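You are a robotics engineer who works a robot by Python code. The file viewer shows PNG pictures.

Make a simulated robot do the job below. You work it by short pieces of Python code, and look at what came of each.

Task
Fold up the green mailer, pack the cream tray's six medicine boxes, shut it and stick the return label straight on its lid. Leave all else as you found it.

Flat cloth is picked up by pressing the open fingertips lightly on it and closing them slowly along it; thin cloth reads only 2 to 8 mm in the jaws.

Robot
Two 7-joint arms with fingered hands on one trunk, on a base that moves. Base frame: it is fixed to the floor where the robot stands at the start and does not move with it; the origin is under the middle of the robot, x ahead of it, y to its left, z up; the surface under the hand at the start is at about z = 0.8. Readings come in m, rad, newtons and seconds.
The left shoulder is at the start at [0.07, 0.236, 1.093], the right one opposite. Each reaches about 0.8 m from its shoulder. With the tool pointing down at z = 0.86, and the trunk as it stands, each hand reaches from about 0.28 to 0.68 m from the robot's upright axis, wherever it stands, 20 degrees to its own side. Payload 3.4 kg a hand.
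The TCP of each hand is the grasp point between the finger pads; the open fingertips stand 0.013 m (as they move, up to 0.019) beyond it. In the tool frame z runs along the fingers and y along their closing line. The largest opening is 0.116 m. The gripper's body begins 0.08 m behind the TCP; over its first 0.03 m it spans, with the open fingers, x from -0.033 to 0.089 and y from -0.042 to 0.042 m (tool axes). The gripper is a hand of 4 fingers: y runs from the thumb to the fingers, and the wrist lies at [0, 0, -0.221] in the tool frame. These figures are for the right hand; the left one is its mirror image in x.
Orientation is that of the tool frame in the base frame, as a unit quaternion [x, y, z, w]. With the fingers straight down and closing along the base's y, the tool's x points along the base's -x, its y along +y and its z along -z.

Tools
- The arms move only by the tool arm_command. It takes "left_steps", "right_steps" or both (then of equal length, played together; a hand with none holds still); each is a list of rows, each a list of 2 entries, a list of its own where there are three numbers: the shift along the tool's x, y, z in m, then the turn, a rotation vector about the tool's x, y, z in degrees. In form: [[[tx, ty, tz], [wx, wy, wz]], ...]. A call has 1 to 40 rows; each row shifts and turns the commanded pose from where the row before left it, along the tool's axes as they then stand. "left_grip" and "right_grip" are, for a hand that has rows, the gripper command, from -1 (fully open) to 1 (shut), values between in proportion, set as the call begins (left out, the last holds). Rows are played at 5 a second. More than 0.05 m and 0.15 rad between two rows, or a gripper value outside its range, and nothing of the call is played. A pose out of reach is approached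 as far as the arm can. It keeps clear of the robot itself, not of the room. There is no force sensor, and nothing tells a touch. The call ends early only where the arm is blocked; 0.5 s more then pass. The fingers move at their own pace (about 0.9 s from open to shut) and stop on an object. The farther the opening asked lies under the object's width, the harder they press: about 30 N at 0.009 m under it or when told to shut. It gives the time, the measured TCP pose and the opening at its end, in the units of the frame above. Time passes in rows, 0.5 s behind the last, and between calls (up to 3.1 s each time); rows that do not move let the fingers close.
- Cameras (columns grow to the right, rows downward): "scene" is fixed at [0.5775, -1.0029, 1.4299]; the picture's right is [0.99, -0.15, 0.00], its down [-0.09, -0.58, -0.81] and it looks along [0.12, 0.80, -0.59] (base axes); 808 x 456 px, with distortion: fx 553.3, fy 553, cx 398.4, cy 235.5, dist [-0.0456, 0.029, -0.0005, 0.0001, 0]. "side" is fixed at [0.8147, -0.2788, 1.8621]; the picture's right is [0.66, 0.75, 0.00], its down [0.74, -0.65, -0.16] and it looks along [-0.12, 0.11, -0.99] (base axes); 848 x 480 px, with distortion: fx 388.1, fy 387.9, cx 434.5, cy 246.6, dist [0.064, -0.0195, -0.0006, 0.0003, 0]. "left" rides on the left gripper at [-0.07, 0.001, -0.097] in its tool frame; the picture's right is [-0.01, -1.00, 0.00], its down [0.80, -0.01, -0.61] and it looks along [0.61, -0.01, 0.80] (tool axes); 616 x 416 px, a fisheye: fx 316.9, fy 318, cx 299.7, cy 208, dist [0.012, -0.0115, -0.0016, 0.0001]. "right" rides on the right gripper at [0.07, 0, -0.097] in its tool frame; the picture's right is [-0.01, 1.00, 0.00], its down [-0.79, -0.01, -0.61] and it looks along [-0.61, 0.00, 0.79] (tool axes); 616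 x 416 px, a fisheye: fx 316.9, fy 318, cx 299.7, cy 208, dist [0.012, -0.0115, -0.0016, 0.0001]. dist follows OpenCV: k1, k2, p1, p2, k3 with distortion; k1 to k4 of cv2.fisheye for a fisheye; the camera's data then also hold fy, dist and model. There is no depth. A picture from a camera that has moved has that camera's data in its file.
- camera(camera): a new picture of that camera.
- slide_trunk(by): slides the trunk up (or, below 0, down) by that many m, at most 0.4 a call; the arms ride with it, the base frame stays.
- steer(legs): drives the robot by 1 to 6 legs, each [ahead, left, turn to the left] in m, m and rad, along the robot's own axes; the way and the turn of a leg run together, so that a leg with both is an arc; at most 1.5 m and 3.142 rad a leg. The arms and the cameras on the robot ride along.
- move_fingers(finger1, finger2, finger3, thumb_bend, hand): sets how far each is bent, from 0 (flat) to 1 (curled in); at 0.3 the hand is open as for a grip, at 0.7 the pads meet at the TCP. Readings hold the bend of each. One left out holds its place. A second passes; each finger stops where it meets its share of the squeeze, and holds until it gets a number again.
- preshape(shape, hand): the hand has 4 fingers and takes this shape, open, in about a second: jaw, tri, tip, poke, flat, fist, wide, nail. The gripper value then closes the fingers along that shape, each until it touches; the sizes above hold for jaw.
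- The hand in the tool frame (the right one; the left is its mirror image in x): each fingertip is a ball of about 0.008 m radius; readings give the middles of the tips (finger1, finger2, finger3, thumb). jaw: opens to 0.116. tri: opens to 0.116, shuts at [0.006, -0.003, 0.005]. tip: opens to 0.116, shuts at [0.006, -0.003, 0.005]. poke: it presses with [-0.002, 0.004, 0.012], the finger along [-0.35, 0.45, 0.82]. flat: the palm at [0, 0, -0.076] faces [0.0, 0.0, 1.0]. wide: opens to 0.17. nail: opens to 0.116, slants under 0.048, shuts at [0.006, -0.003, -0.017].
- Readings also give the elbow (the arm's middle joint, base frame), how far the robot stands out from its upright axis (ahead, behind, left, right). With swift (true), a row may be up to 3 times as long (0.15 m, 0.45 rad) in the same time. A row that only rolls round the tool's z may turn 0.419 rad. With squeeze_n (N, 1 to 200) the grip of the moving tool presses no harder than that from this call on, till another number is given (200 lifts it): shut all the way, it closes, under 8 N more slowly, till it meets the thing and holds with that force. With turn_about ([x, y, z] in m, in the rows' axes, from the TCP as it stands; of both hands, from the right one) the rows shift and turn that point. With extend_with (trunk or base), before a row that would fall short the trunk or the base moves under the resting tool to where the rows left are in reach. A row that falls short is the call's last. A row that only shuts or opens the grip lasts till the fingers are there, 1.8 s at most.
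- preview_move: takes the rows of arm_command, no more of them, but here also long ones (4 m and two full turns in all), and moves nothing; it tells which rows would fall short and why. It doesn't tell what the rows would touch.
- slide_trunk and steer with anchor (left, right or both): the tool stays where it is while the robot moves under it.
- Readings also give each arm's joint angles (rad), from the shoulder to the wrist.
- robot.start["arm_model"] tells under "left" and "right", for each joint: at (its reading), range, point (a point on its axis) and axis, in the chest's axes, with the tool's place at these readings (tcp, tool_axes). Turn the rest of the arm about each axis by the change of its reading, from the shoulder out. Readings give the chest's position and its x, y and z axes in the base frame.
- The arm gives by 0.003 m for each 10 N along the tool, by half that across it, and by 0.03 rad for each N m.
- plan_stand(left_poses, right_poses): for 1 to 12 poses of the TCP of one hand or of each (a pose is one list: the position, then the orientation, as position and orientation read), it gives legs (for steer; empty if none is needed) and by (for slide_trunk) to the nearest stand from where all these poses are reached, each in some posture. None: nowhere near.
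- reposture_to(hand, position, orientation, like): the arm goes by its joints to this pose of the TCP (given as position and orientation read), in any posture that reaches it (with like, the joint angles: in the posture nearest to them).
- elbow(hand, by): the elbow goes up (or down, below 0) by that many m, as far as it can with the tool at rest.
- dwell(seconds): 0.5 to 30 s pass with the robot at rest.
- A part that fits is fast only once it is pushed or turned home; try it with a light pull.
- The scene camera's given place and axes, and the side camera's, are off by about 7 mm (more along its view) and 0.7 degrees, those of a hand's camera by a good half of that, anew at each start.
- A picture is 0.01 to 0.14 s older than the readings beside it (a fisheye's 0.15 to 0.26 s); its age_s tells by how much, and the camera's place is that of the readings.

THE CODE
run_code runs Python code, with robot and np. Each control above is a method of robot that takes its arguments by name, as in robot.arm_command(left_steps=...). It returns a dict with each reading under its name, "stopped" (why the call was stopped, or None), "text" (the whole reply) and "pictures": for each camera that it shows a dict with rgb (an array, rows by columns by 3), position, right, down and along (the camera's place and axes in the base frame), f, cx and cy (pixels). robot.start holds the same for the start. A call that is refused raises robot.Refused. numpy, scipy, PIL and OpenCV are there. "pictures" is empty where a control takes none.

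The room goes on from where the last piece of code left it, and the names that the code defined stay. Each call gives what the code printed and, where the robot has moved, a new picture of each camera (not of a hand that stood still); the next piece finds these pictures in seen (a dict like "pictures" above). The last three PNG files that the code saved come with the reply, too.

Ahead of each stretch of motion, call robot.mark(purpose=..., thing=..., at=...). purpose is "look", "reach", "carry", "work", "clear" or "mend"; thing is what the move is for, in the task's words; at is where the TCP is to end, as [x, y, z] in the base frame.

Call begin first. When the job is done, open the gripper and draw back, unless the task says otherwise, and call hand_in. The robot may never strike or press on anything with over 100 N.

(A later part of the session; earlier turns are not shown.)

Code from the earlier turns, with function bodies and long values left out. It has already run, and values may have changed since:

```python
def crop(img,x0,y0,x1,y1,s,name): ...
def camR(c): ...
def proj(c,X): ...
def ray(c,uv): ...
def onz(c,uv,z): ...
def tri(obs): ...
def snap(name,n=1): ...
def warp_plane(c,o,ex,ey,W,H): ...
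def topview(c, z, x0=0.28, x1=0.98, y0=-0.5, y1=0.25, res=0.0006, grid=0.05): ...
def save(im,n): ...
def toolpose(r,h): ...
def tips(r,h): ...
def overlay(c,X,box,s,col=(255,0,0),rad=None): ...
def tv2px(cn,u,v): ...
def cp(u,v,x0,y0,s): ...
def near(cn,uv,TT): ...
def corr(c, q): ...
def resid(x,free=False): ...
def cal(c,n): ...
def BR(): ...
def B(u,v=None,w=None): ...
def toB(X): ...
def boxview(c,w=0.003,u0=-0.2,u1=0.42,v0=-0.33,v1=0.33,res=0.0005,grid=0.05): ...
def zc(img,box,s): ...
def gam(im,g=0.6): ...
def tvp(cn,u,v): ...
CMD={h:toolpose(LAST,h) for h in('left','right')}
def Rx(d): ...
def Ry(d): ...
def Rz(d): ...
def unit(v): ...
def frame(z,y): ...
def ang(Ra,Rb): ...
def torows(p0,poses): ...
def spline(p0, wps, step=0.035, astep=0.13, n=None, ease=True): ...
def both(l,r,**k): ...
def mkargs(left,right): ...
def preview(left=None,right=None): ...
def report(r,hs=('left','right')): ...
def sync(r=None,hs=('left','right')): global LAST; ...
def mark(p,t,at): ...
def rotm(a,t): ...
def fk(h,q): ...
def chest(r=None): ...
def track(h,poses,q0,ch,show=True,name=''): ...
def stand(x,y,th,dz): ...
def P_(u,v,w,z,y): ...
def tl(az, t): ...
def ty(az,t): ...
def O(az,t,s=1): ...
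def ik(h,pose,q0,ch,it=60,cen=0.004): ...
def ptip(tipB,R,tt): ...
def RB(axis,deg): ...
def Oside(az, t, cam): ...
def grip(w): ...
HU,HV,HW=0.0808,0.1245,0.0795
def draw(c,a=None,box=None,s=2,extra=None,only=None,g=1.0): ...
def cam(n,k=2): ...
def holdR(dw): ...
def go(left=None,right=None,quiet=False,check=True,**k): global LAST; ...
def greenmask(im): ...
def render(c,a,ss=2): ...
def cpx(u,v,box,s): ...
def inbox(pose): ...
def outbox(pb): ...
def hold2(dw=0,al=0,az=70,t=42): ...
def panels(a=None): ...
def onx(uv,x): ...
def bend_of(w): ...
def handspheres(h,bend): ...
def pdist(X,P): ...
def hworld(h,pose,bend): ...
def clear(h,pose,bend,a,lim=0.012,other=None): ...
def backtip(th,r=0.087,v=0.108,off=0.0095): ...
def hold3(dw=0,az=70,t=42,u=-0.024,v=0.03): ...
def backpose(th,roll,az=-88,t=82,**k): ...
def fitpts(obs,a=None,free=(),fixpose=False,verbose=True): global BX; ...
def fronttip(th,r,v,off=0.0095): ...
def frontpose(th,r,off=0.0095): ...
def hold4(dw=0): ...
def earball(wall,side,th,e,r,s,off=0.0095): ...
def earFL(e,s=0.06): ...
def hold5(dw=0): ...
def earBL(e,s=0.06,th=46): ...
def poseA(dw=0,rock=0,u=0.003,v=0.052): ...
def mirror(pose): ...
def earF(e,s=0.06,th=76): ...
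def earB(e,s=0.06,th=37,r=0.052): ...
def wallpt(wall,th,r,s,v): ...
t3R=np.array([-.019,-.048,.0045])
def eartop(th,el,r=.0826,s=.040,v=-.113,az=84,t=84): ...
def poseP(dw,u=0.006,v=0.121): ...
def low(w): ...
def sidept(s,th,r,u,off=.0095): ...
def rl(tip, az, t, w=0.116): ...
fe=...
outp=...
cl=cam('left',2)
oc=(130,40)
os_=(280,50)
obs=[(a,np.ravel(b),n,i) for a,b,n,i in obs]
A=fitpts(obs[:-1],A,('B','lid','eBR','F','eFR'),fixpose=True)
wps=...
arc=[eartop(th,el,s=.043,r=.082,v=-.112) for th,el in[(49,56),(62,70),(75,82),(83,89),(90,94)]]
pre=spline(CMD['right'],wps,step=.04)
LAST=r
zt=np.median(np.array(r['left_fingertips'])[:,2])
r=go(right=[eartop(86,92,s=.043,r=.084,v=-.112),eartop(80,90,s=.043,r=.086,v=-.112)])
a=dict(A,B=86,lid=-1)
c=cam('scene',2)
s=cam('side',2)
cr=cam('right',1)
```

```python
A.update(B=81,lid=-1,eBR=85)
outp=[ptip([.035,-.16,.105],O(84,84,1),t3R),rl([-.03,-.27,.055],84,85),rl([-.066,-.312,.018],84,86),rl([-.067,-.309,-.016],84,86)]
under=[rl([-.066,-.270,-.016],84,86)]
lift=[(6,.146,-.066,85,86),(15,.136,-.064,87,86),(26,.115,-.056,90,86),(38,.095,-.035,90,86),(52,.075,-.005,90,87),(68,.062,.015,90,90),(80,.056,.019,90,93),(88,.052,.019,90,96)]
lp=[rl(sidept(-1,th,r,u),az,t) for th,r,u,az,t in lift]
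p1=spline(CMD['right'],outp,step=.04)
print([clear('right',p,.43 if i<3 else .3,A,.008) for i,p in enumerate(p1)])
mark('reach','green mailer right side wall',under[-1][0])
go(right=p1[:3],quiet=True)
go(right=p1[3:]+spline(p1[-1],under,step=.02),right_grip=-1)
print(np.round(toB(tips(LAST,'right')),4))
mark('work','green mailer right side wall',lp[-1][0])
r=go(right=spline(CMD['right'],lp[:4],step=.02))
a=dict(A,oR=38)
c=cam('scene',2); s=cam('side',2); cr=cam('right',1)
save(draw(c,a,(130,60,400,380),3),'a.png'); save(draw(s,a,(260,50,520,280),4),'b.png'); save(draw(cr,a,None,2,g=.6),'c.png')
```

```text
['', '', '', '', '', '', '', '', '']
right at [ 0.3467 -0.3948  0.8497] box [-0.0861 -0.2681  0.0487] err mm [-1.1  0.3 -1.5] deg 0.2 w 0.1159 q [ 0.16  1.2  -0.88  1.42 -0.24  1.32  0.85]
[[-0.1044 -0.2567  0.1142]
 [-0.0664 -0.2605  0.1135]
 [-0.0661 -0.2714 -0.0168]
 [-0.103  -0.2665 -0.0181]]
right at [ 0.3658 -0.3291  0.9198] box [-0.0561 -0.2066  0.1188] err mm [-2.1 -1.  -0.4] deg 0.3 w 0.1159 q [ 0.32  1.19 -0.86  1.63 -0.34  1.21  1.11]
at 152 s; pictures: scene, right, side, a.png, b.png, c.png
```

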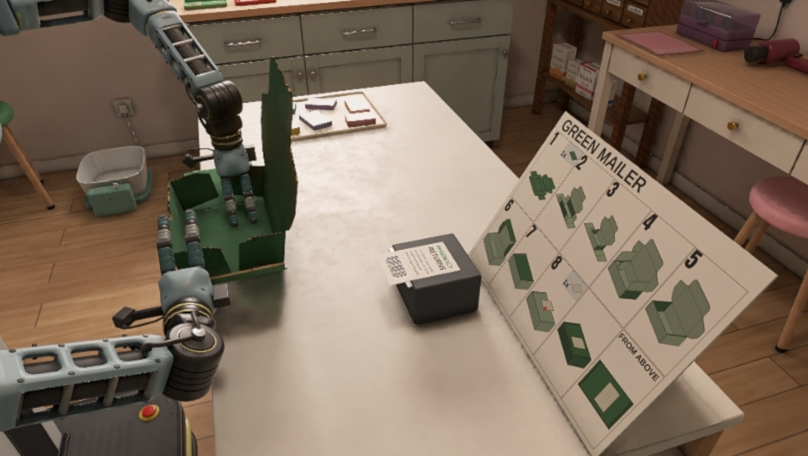

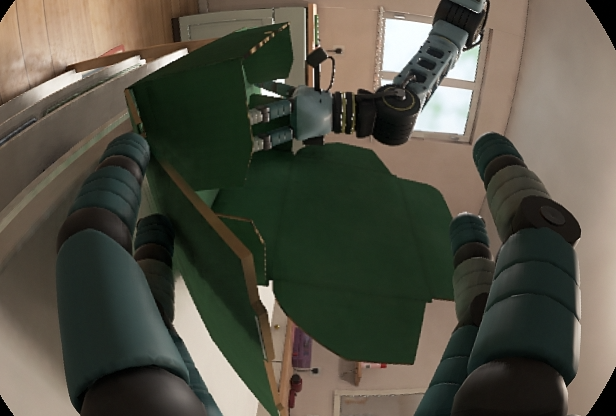

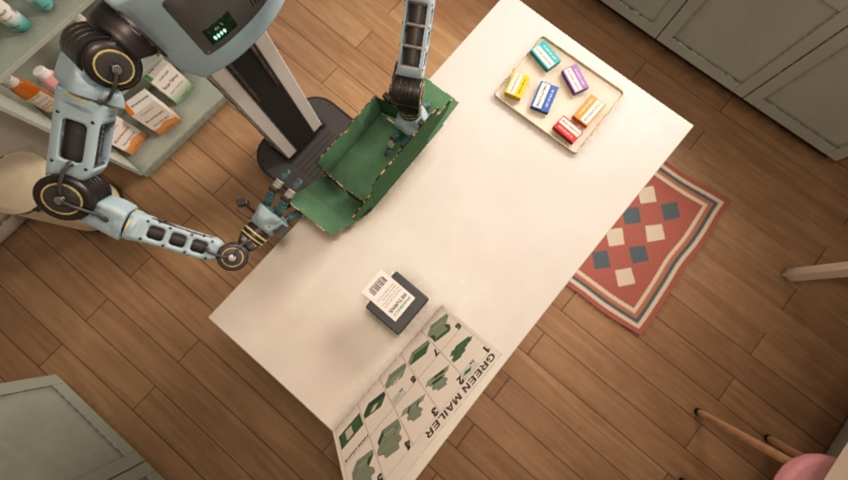

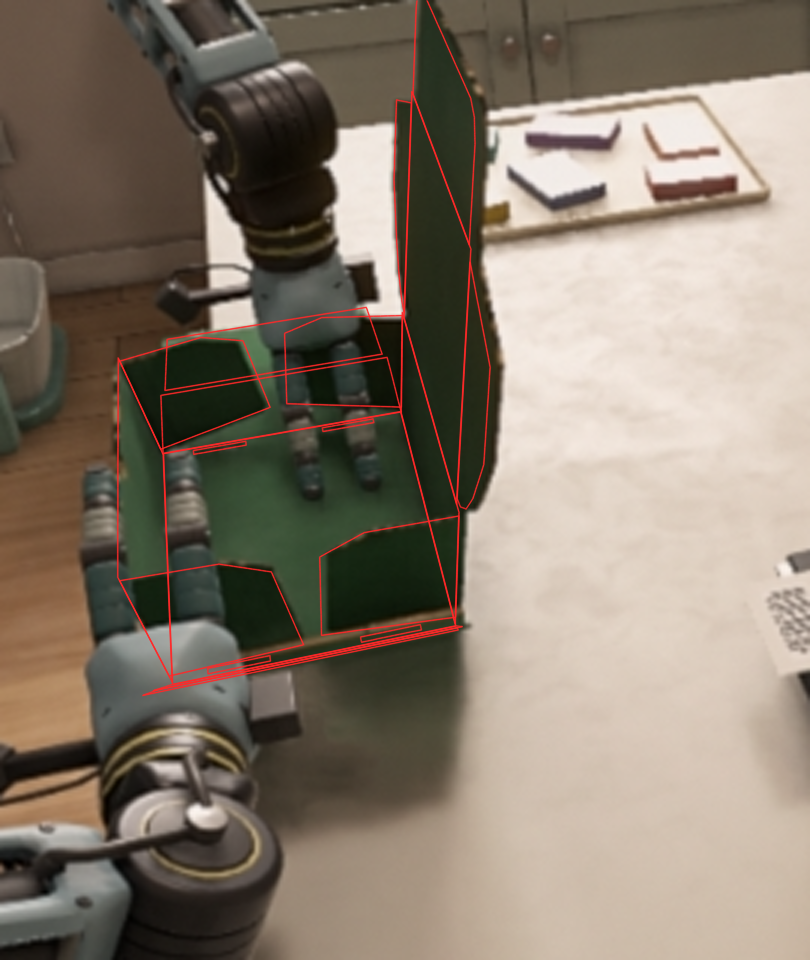

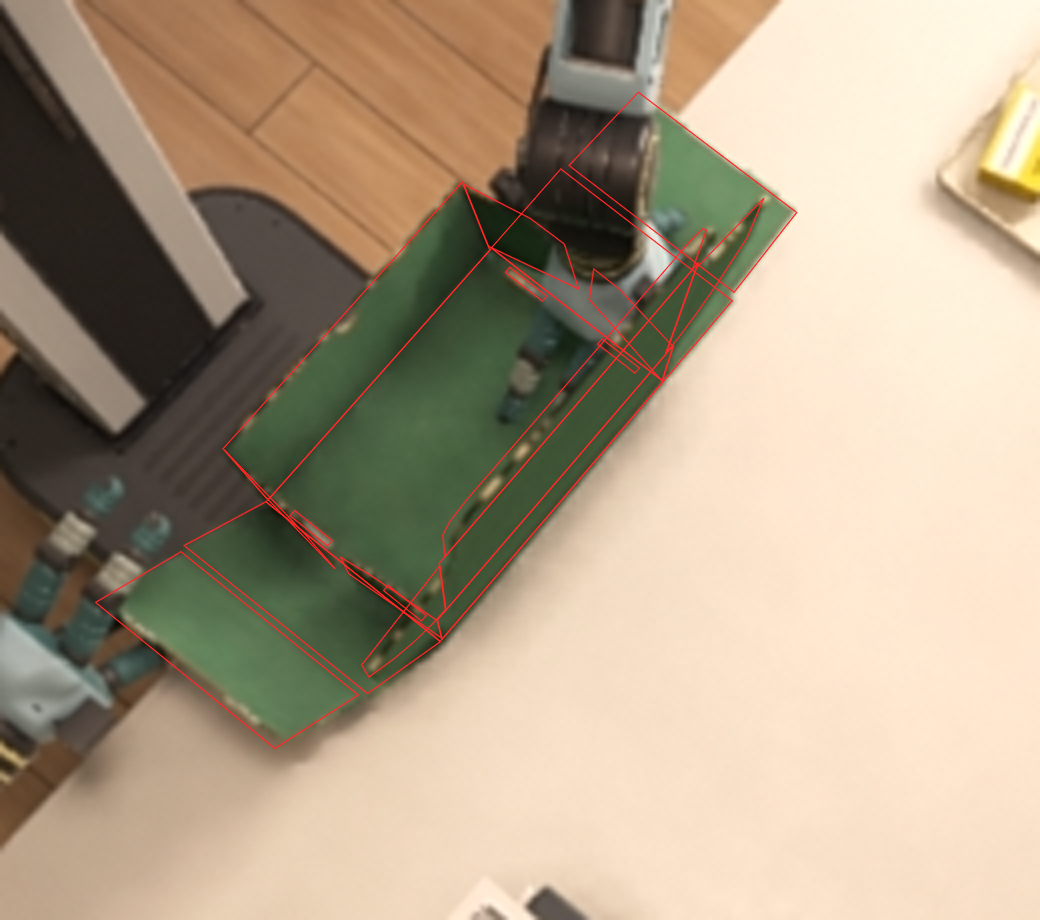

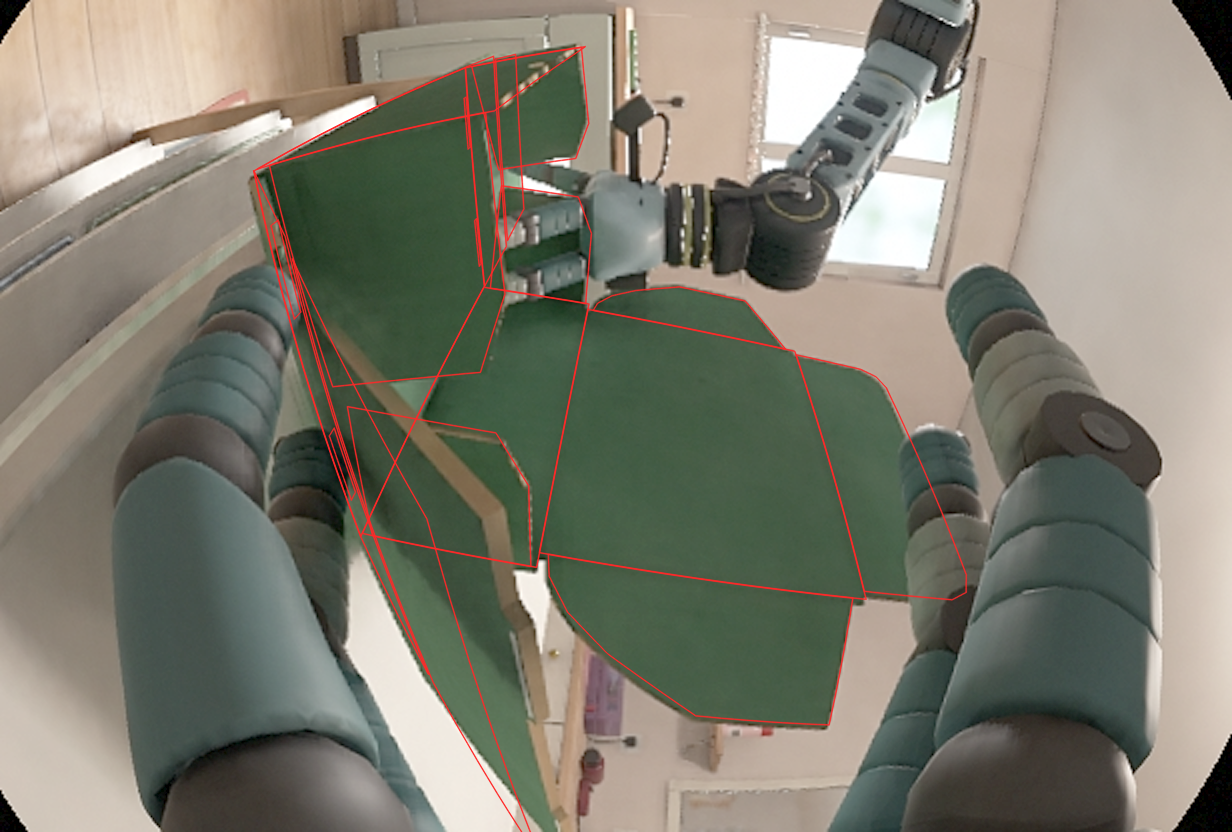

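```python
from scipy.optimize import brentq
def rolltip(phi,rho,off=.0095):
    p=np.radians(phi); return np.array([-HV,.0815])+.006*np.array([np.sin(p/2),np.cos(p/2)])+rho*np.array([np.sin(p),np.cos(p)])+off*np.array([-np.cos(p),np.sin(p)])
def hp(w,t,hl,vl=-.1345,u=0.):   # right hand by its lower tips
    return ptip([u,vl,hl],O(90,t,1),low(w))
def rollsolve(phi,w,hl,vl=-.1345):
    L=np.array([vl,hl]); rho=brentq(lambda r:np.linalg.norm(rolltip(phi,r)-L)-(w+.016),.02 if phi<120 else .03,.13); d=rolltip(phi,rho)-L
    return rho,np.degrees(np.arctan2(d[1],d[0]))
for phi,w,hl in[(0,.08,.042),(30,.08,.042),(60,.08,.042),(90,.08,.04),(100,.08,.036),(120,.062,.036),(140,.045,.036),(155,.032,.034),(165,.022,.033)]:
    rho,t=rollsolve(phi,w,hl); p=hp(w,t,hl)
    print(phi,w,'rho %.3f tilt %.0f'%(rho,t),np.round(toB(p[0]),3),clear('right',p,bend_of(w),dict(A,oR=90,iR=phi,eFR=90,eBR=90),.008,('left',toolpose(LAST,'left'),.05)))
r=go(right=spline(CMD['right'],lp[4:],step=.018))
a=dict(A,oR=88)
c=cam('scene',2); s=cam('side',2); cr=cam('right',1); cl=cam('left',1)
print(np.round(toB(tips(r,'right')),4))
save(draw(c,a,(130,60,400,380),3),'a.png'); save(draw(s,a,(260,50,520,280),4),'b.png'); save(draw(cr,a,None,2,g=.6),'c.png')
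```

```text
0 0.08 rho 0.050 tilt 90 [-0.    -0.139  0.09 ] eFR~f4.tip 4; eBR~f3.tip 4; oR~f4.tip 2; oR~f3.tip 2; iR~f1.tip 2; iR~f2.tip 2
30 0.08 rho 0.048 tilt 73 [ 0.    -0.126  0.089] eFR~f4.tip 5; eBR~f3.tip 5; oR~f3.tip 3; oR~f4.tip 3; iR~f1.tip 2; iR~f2.tip 2
60 0.08 rho 0.053 tilt 56 [-0.    -0.112  0.084] eFR~f4.tip 5; eBR~f3.tip 5; oR~f4.tip 3; oR~f3.tip 3; iR~f1.tip 2; iR~f2.tip 2
90 0.08 rho 0.064 tilt 35 [-0.    -0.098  0.072] eFR~f4.tip 5; eBR~f3.tip 5; oR~f4.tip 3; oR~f3.tip 3; iR~f1.tip 2; iR~f2.tip 2
100 0.08 rho 0.069 tilt 29 [-0.    -0.095  0.064] eFR~f4.tip 5; eBR~f3.tip 5; oR~f3.tip 3; oR~f4.tip 3; iR~f1.tip 2; iR~f2.tip 2
120 0.062 rho 0.062 tilt 19 [-0.    -0.099  0.054] eFR~f4.tip 5; eFR~f4.2 8; eBR~f3.tip 5; eBR~f3.2 8; oR~f4.tip 3; oR~f3.tip 3; iR~f2.tip 2; iR~f1.tip 2
140 0.045 rho 0.058 tilt 9 [ 0.    -0.105  0.045] eFR~f4.tip 4; eFR~f4.2 7; eBR~f3.tip 4; eBR~f3.2 7; oR~f4.tip 2; oR~f3.tip 2; iR~f2.tip 2; iR~f1.tip 2
155 0.032 rho 0.056 tilt 3 [-0.    -0.111  0.04 ] eFR~f4.tip 4; eFR~f4.2 6; eBR~f3.tip 4; eBR~f3.2 6; oR~f3.tip 2; oR~f4.tip 2; iR~f1.tip 2; iR~f2.tip 2
Traceback (most recent call last):
  File "code71", line 11, in <module>
    rho,t=rollsolve(phi,w,hl); p=hp(w,t,hl)
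          ~~~~~~~~~^^^^^^^^^^
  File "code71", line 8, in rollsolve
    L=np.array([vl,hl]); rho=brentq(lambda r:np.linalg.norm(rolltip(phi,r)-L)-(w+.016),.02 if phi<120 else .03,.13); d=rolltip(phi,rho)-L
                             ~~~~~~^^^^^^^^^^^^^^^^^^^^^^^^^^^^^^^^^^^^^^^^^^^^^^^^^^^^^^^^^^^^^^^^^^^^^^^^^^^^^^^^
ValueError: f(a) and f(b) must have different signs
at 152 s; pictures: none, as the robot has not moved
```

```python
mark('work','green mailer right side wall',lp[-1][0])
r=go(right=spline(CMD['right'],lp[4:],step=.018))
a=dict(A,oR=88)
c=cam('scene',2); s=cam('side',2); cr=cam('right',1)
print(np.round(toB(tips(r,'right')),4))
save(draw(c,a,(130,60,400,380),3),'a.png'); save(draw(s,a,(260,50,520,280),4),'b.png'); save(draw(cr,a,None,2,g=.6),'c.png')
```

```text
right at [ 0.4088 -0.2617  0.9196] box [-0.0023 -0.1475  0.1186] err mm [-2.3  0.2 -0.2] deg 0.3 w 0.1154 q [ 0.45  0.86 -0.88  1.38 -0.37  1.27  1.14]
[[-0.0217 -0.1495  0.1847]
 [ 0.0165 -0.1491  0.1841]
 [ 0.0171 -0.1358  0.0542]
 [-0.0222 -0.1362  0.0535]]
at 154 s; pictures: scene, right, side, a.png, b.png, c.png
```

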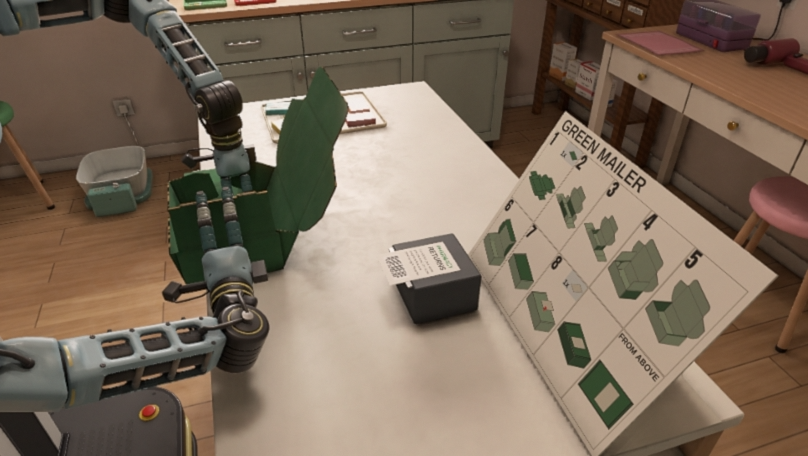

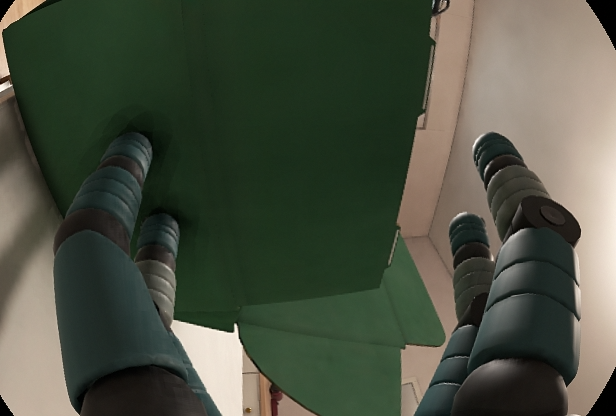

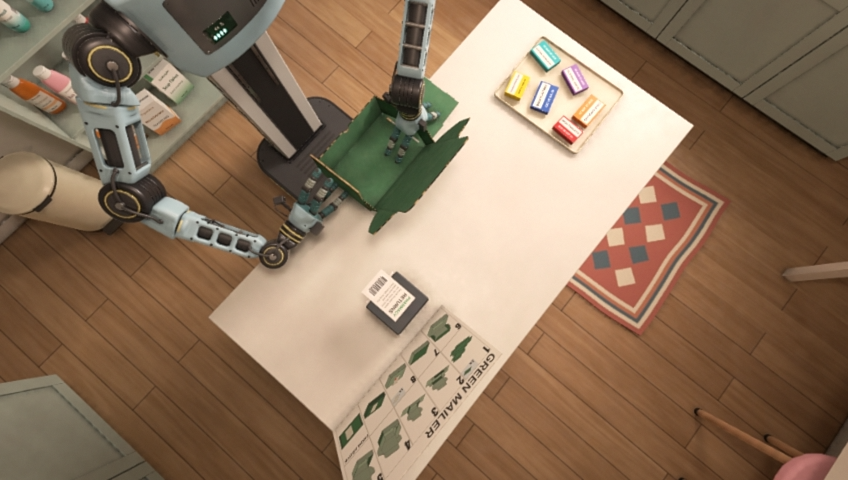

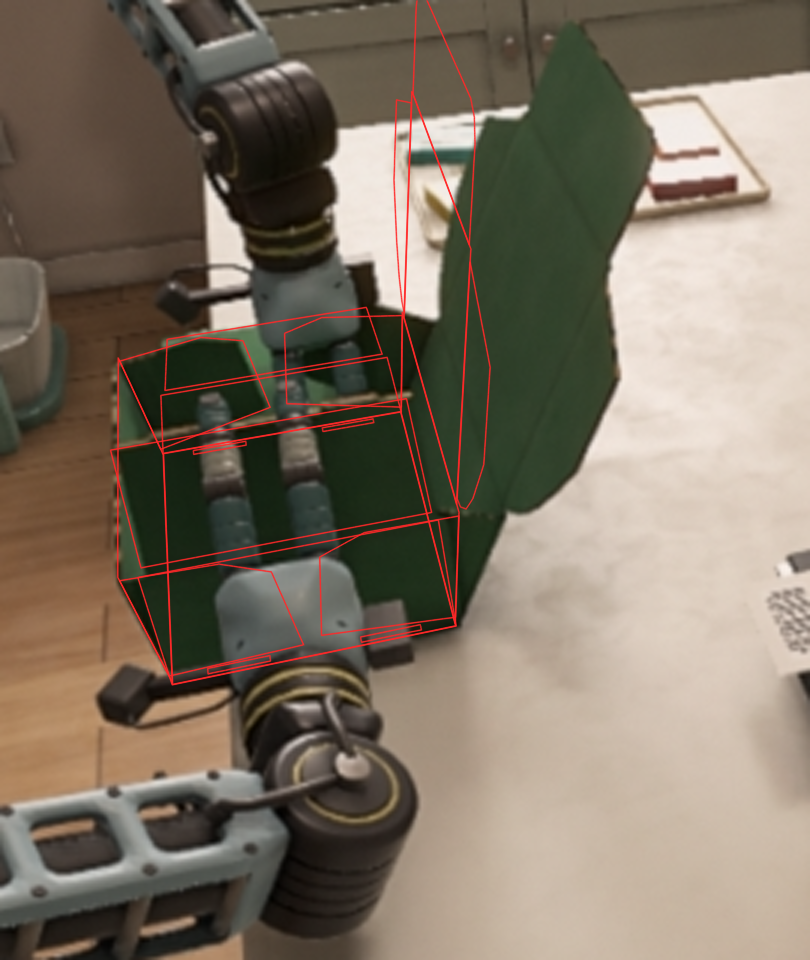

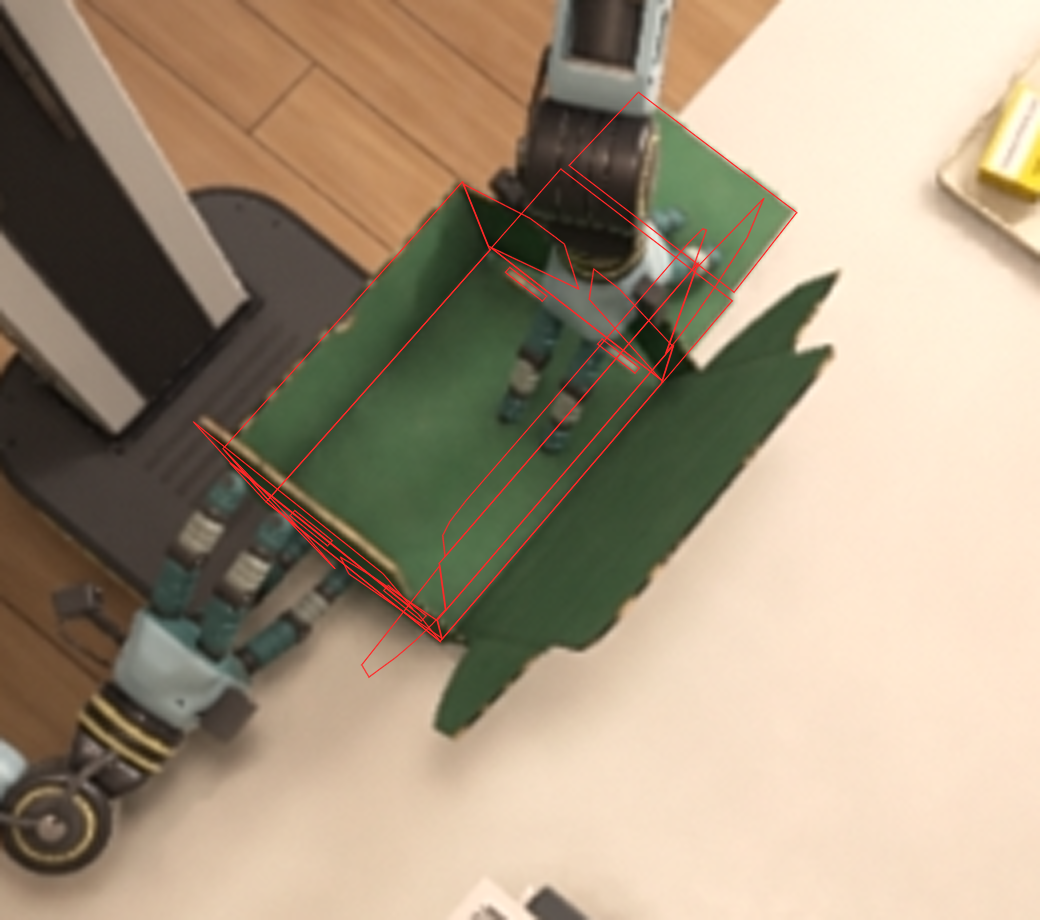

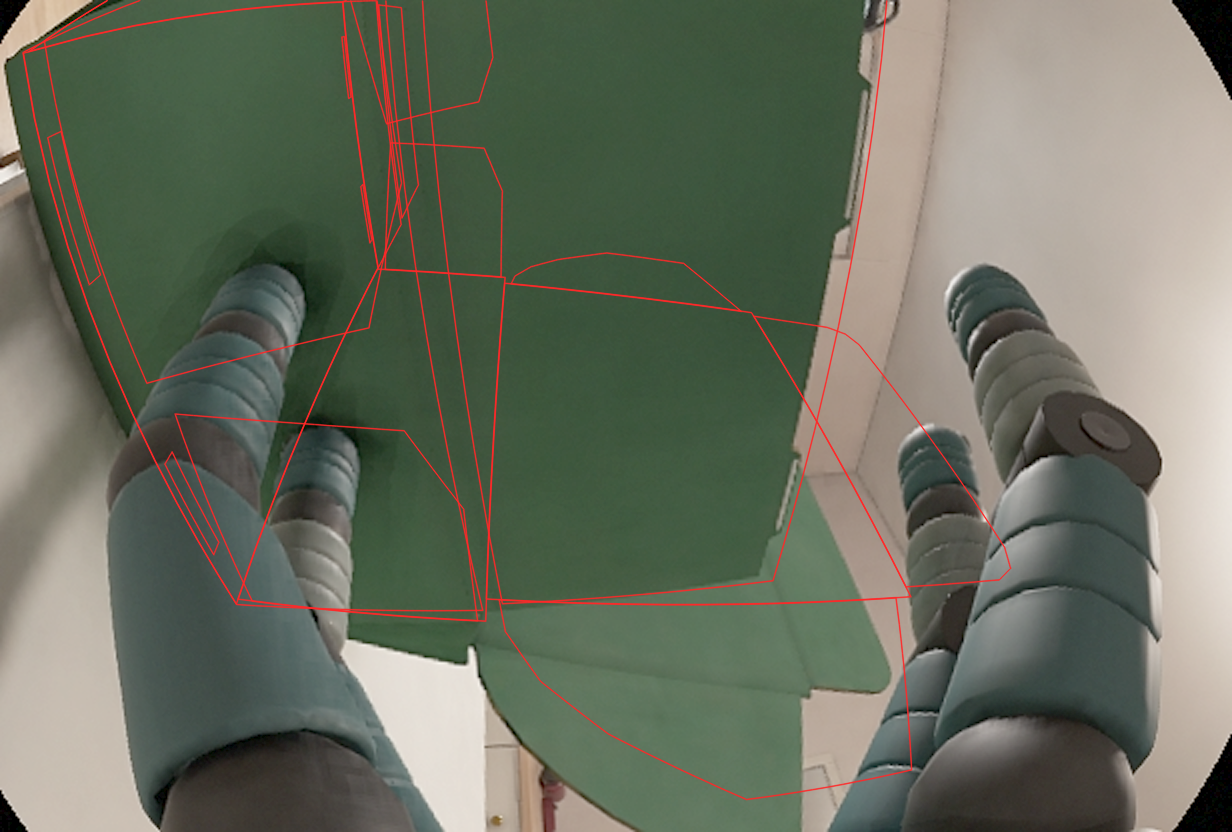

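```python
c=cam('scene',4); s=cam('side',3); cl=cam('left',2)
oc=(130,60); os_=(260,50)
obs=[(c,cpx(504,512,oc,3),'B',1),(c,cpx(610,258,oc,3),'lid',1),(s,cpx(700,372,os_,4),'B',2),(s,cpx(795,345,os_,4),'lid',2),(s,cpx(548,648,os_,4),'lid',1),(s,cpx(203,420,os_,4),'iR',1),(s,cpx(398,572,os_,4),'iR',2)]
obs=[(a,np.ravel(b),n,i) for a,b,n,i in obs]
A['oR']=88
A=fitpts(obs,A,('B','lid','iR'),fixpose=True)
save(draw(c,A,(170,120,320,240),7,g=.6),'a.png'); save(draw(s,A,(370,80,470,170),10,g=.7),'b.png'); save(draw(cl,A,None,1.5,g=.6),'c.png')
```

```text
pose [ 0.386 -0.116  0.   ] 9.76 {'F': 82.2, 'B': 62.5, 'lid': 0.0, 'eFL': 80.7, 'eFR': 82.7, 'eBL': 82.0, 'eBR': 85.0, 'oR': 88.0, 'iR': 4.1} res mm [2.  6.  0.7 6.1 4.7 4.2 6.9]
at 154 s; pictures: a.png, b.png, c.png
```

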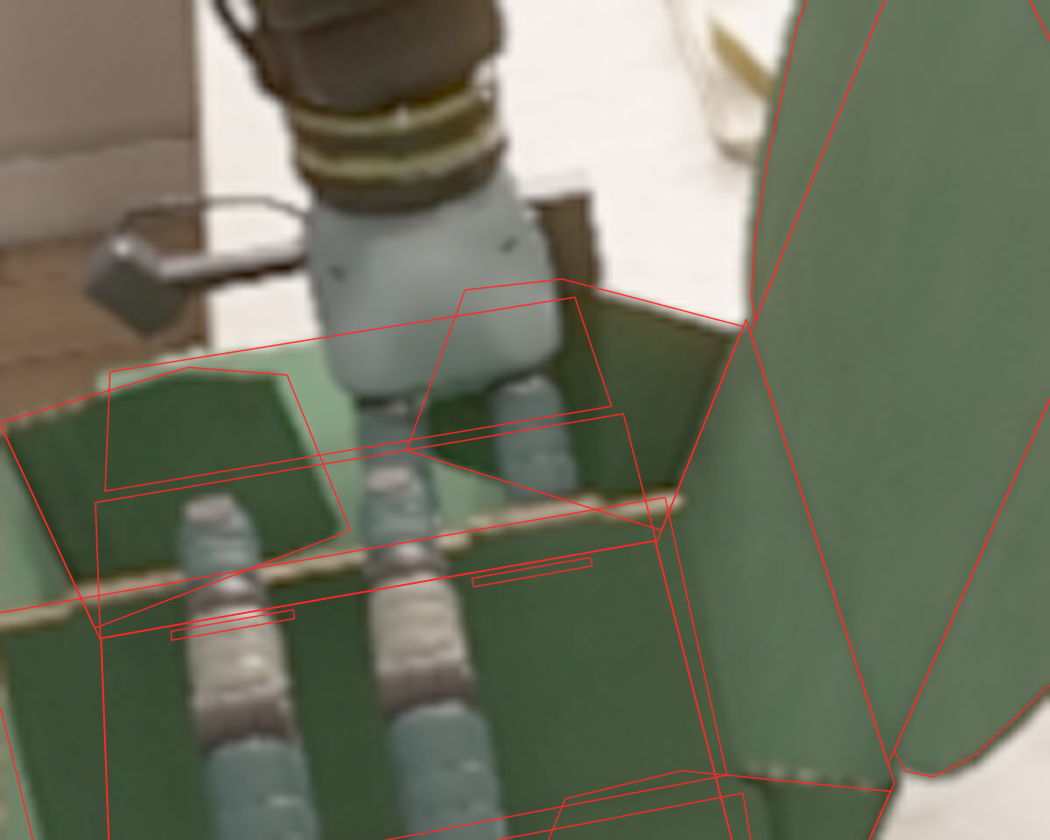

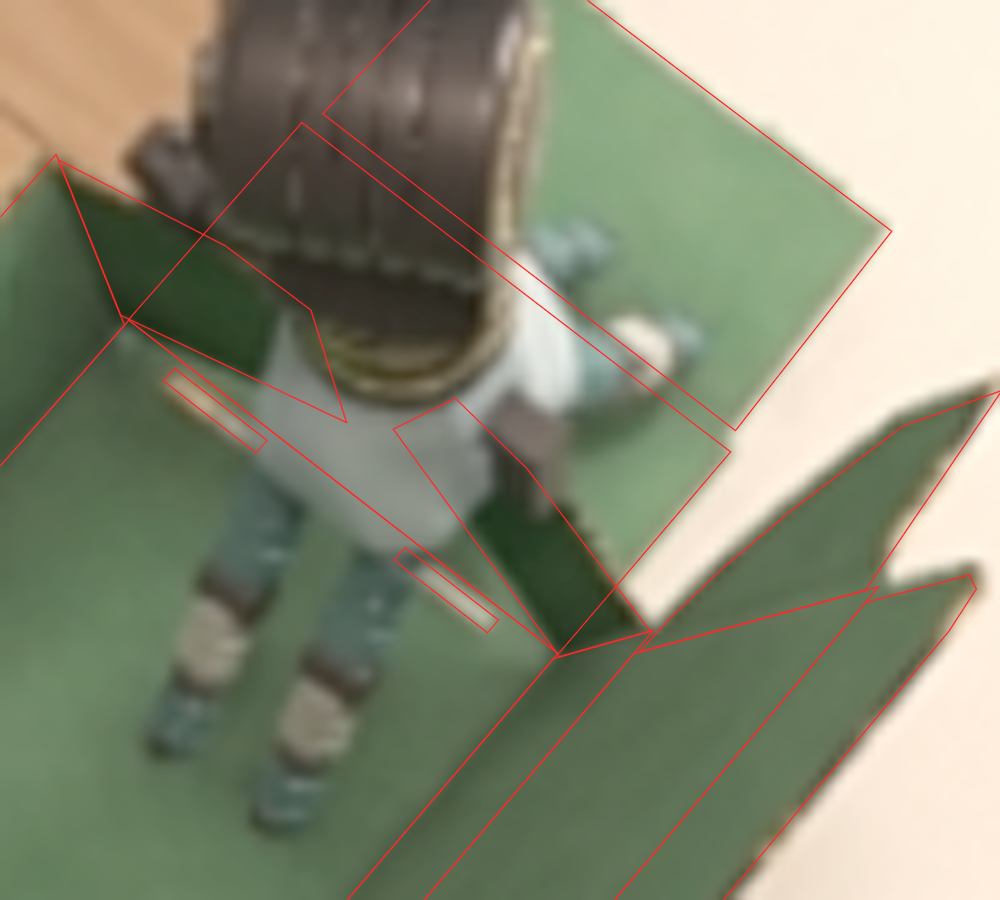

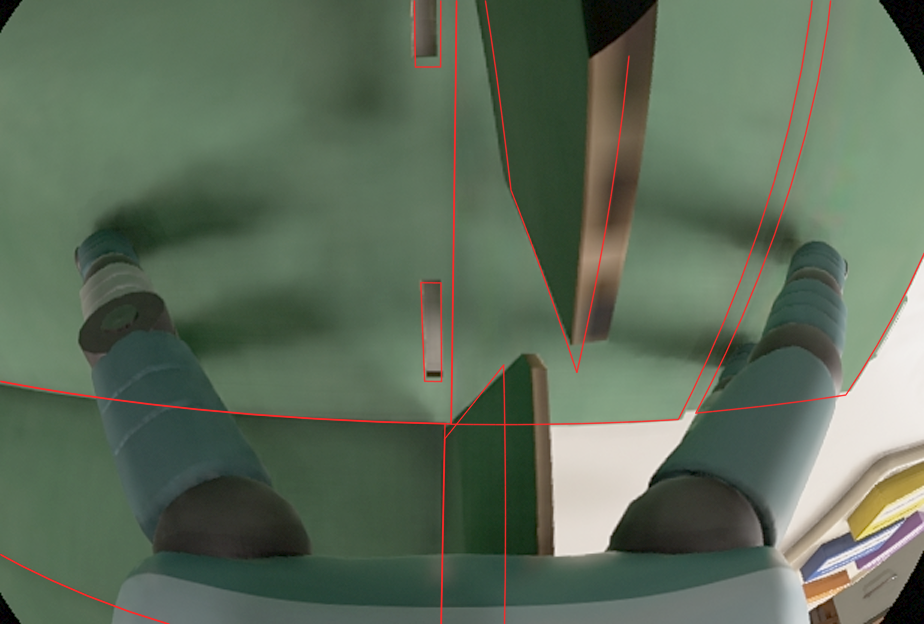

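```python
mark('work','green mailer right inner wall',hp(.08,29,.036)[0])
p0=[hp(.08,96,.052,vl=-.136),hp(.08,95,.044,vl=-.1355)]
roll=[hp(.08,t,hl,vl=-.135) for t,hl in[(88,.042),(73,.042),(56,.042),(44,.041),(35,.04)]]
r=go(right=p0+spline(p0[-1],roll,step=.02,astep=.1),right_grip=grip(.08))
a=dict(A,oR=89,iR=90,B=75)
c=cam('scene',2); s=cam('side',2); cr=cam('right',1)
print(np.round(toB(tips(r,'right')),4))
save(draw(c,a,(130,60,400,380),3),'a.png'); save(draw(s,a,(280,70,480,250),5),'b.png'); save(draw(cr,a,None,2,g=.6),'c.png')
```

```text
right at [ 0.4019 -0.2129  0.8757] box [-0.0008 -0.0982  0.0747] err mm [-0.8  0.4  3.1] deg 0.8 w 0.08 q [ 1.06  0.91 -1.38  1.88 -1.52  0.97  2.36]
[[-0.0191 -0.0555  0.0997]
 [ 0.0185 -0.0561  0.1004]
 [ 0.0182 -0.1365  0.0436]
 [-0.0202 -0.1342  0.0425]]
at 158 s; pictures: scene, right, side, a.png, b.png, c.png
```

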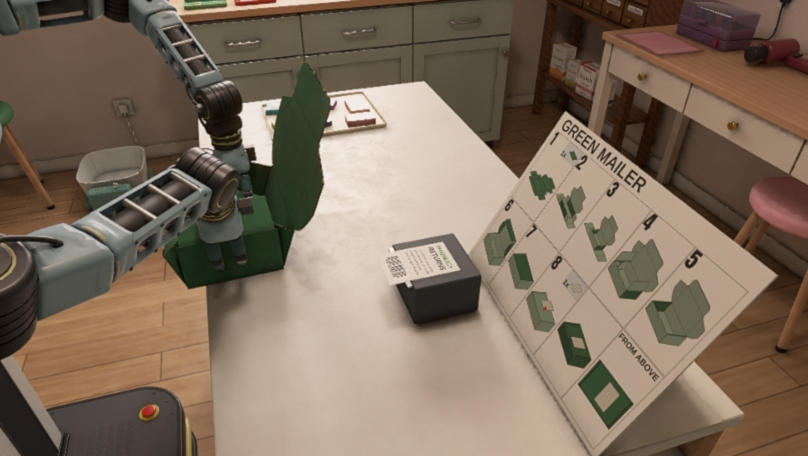

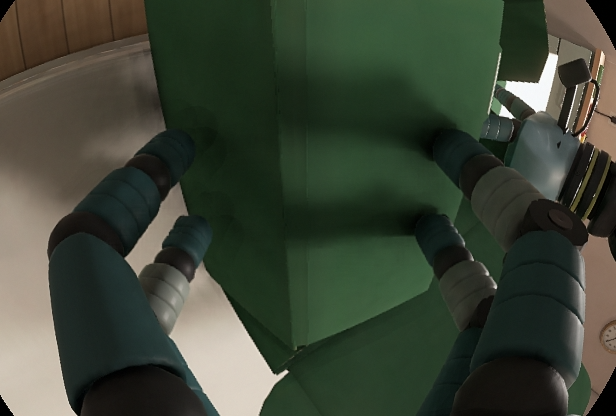

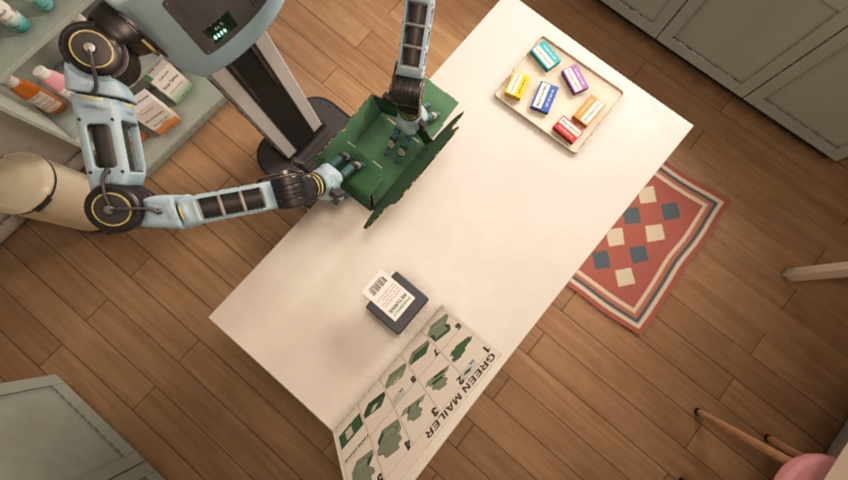

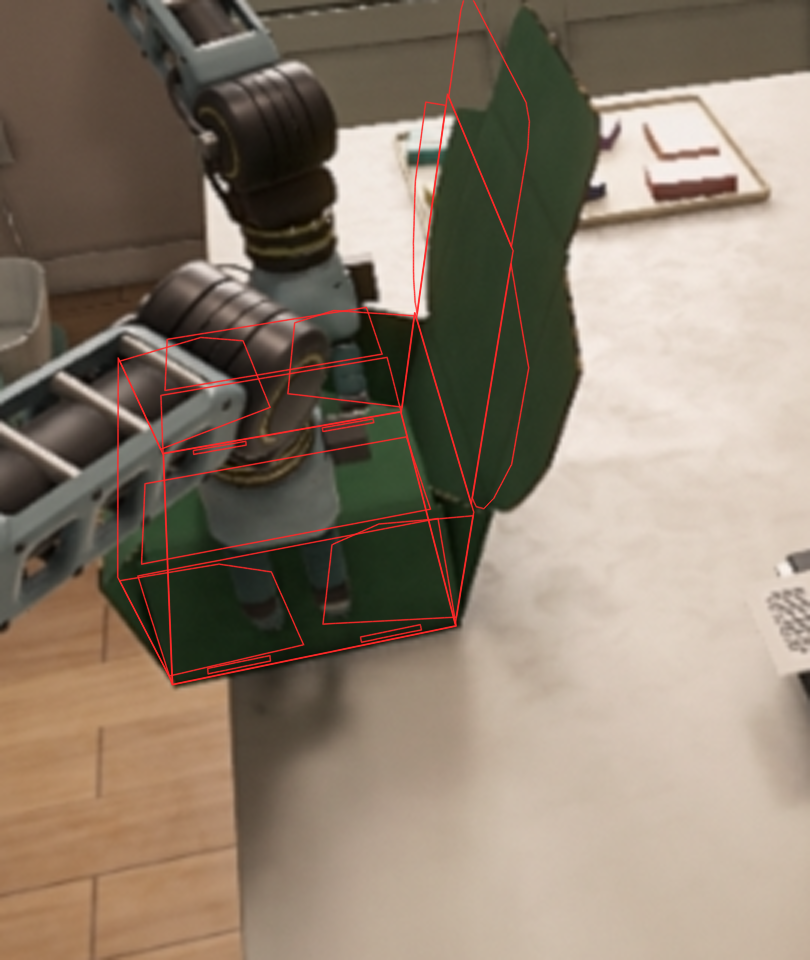

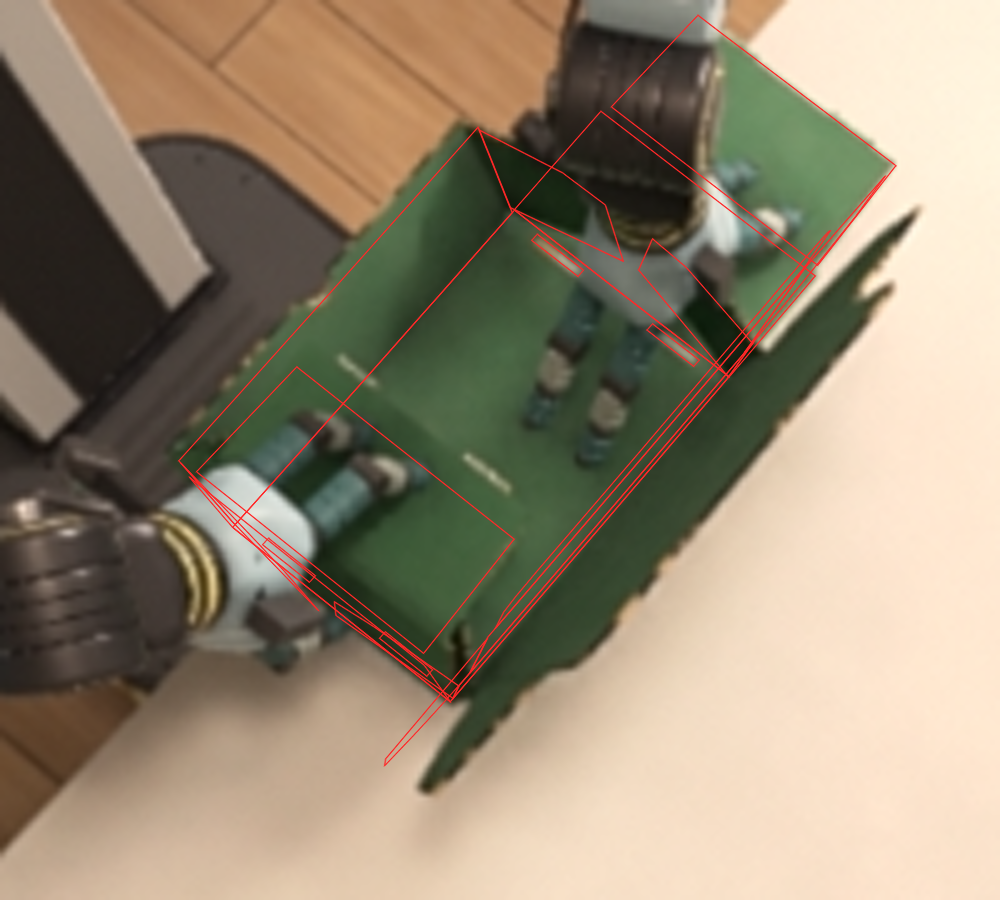

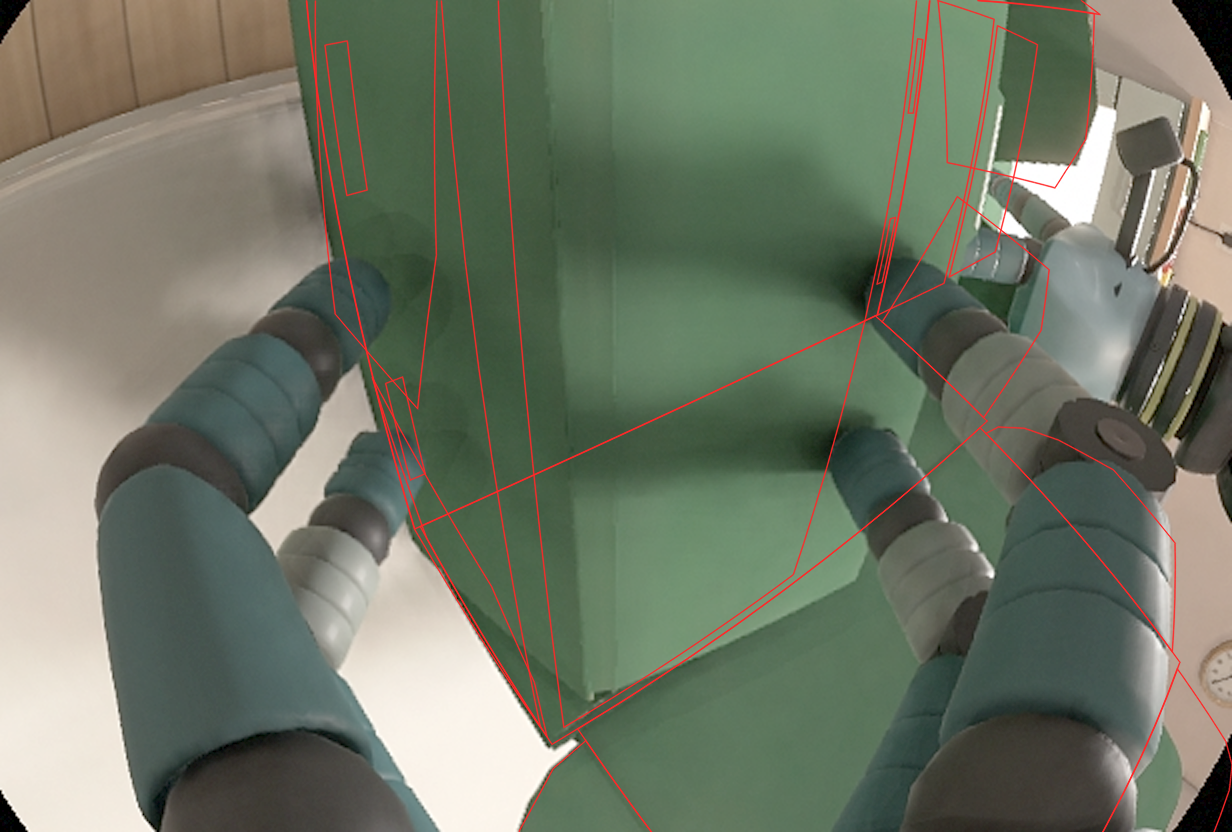

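```python
c=cam('scene',4); s=cam('side',4); cr=cam('right',2); cl=cam('left',2)
oc=(130,60); os_=(280,70)
obs=[(c,cpx(493,512,oc,3),'B',1),(c,cpx(567,250,oc,3),'lid',1),(s,cpx(765,352,os_,5),'B',2),(c,cpx(100,590,oc,3),'F',1),(s,cpx(170,452,os_,5),'F',1),(s,cpx(464,122,os_,5),'F',2),
 (cr,cpx(858,580,(0,0),2),'iR',2),(cr,cpx(592,697,(0,0),2),'oR',2),(s,cpx(522,520,os_,5),'iR',2)]
obs=[(a,np.ravel(b),n,i) for a,b,n,i in obs]
A.update(oR=98,iR=80)
A=fitpts(obs,A,('B','lid','F','oR','iR'),fixpose=True)
save(draw(cr,A,None,2,g=.6),'a.png'); save(np.hstack([draw(s,A,(310,130,390,230),8,g=.6),draw(s,None,(310,130,390,230),8,g=.6)]),'b.png'); save(draw(cl,A,None,2,g=.6),'c.png')
print(LAST['text'][-900:])
```

```text
pose [ 0.386 -0.116  0.   ] 9.76 {'F': 75.6, 'B': 68.0, 'lid': 0.2, 'eFL': 80.7, 'eFR': 82.7, 'eBL': 82.0, 'eBR': 85.0, 'oR': 98.5, 'iR': 69.6} res mm [1.8 4.4 1.6 4.3 2.1 2.2 1.9 2.5 3.9]
, -0.0084], [0.0192, -0.0903, -0.0103], [-0.0188, -0.0948, -0.0143]]
left_joint angles: [1.62, 0.557, -2.171, 1.653, -1.58, 0.981, 2.674]
left_elbow: [0.2186, 0.2, 1.1874]
right_position: [0.4019, -0.2129, 0.8757]
right_orientation: [-0.08, 0.949, 0.305, -0.021]
right_width: 0.08
right_shape: jaw
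right_bend: [0.42, 0.41, 0.42, 0.42]
right_fingertips: [[0.0183, 0.0493, 0.0043], [-0.0193, 0.0492, 0.0038], [-0.0189, -0.0493, 0.0032], [0.0195, -0.048, 0.005]]
right_joint angles: [1.058, 0.911, -1.382, 1.876, -1.515, 0.97, 2.361]
right_elbow: [0.2651, -0.596, 1.1029]
right joints allow a turn about the tool's z of: [0.524, -5.236]
trunk travel left (down, up): [-0.698, 0.242]
robot x, y, heading: [-0.0401, -0.205, 0.153]
stands out: [0.509, 0.263, 0.436, 0.504]
chest position: [-0.0376, -0.2035, 1.1909]
chest axes: [[0.9882, 0.1535, -0.0006], [-0.1535, 0.9882, 0.0008], [0.0007, -0.0007, 1.0]]
at 158 s; pictures: a.png, b.png, c.png
```

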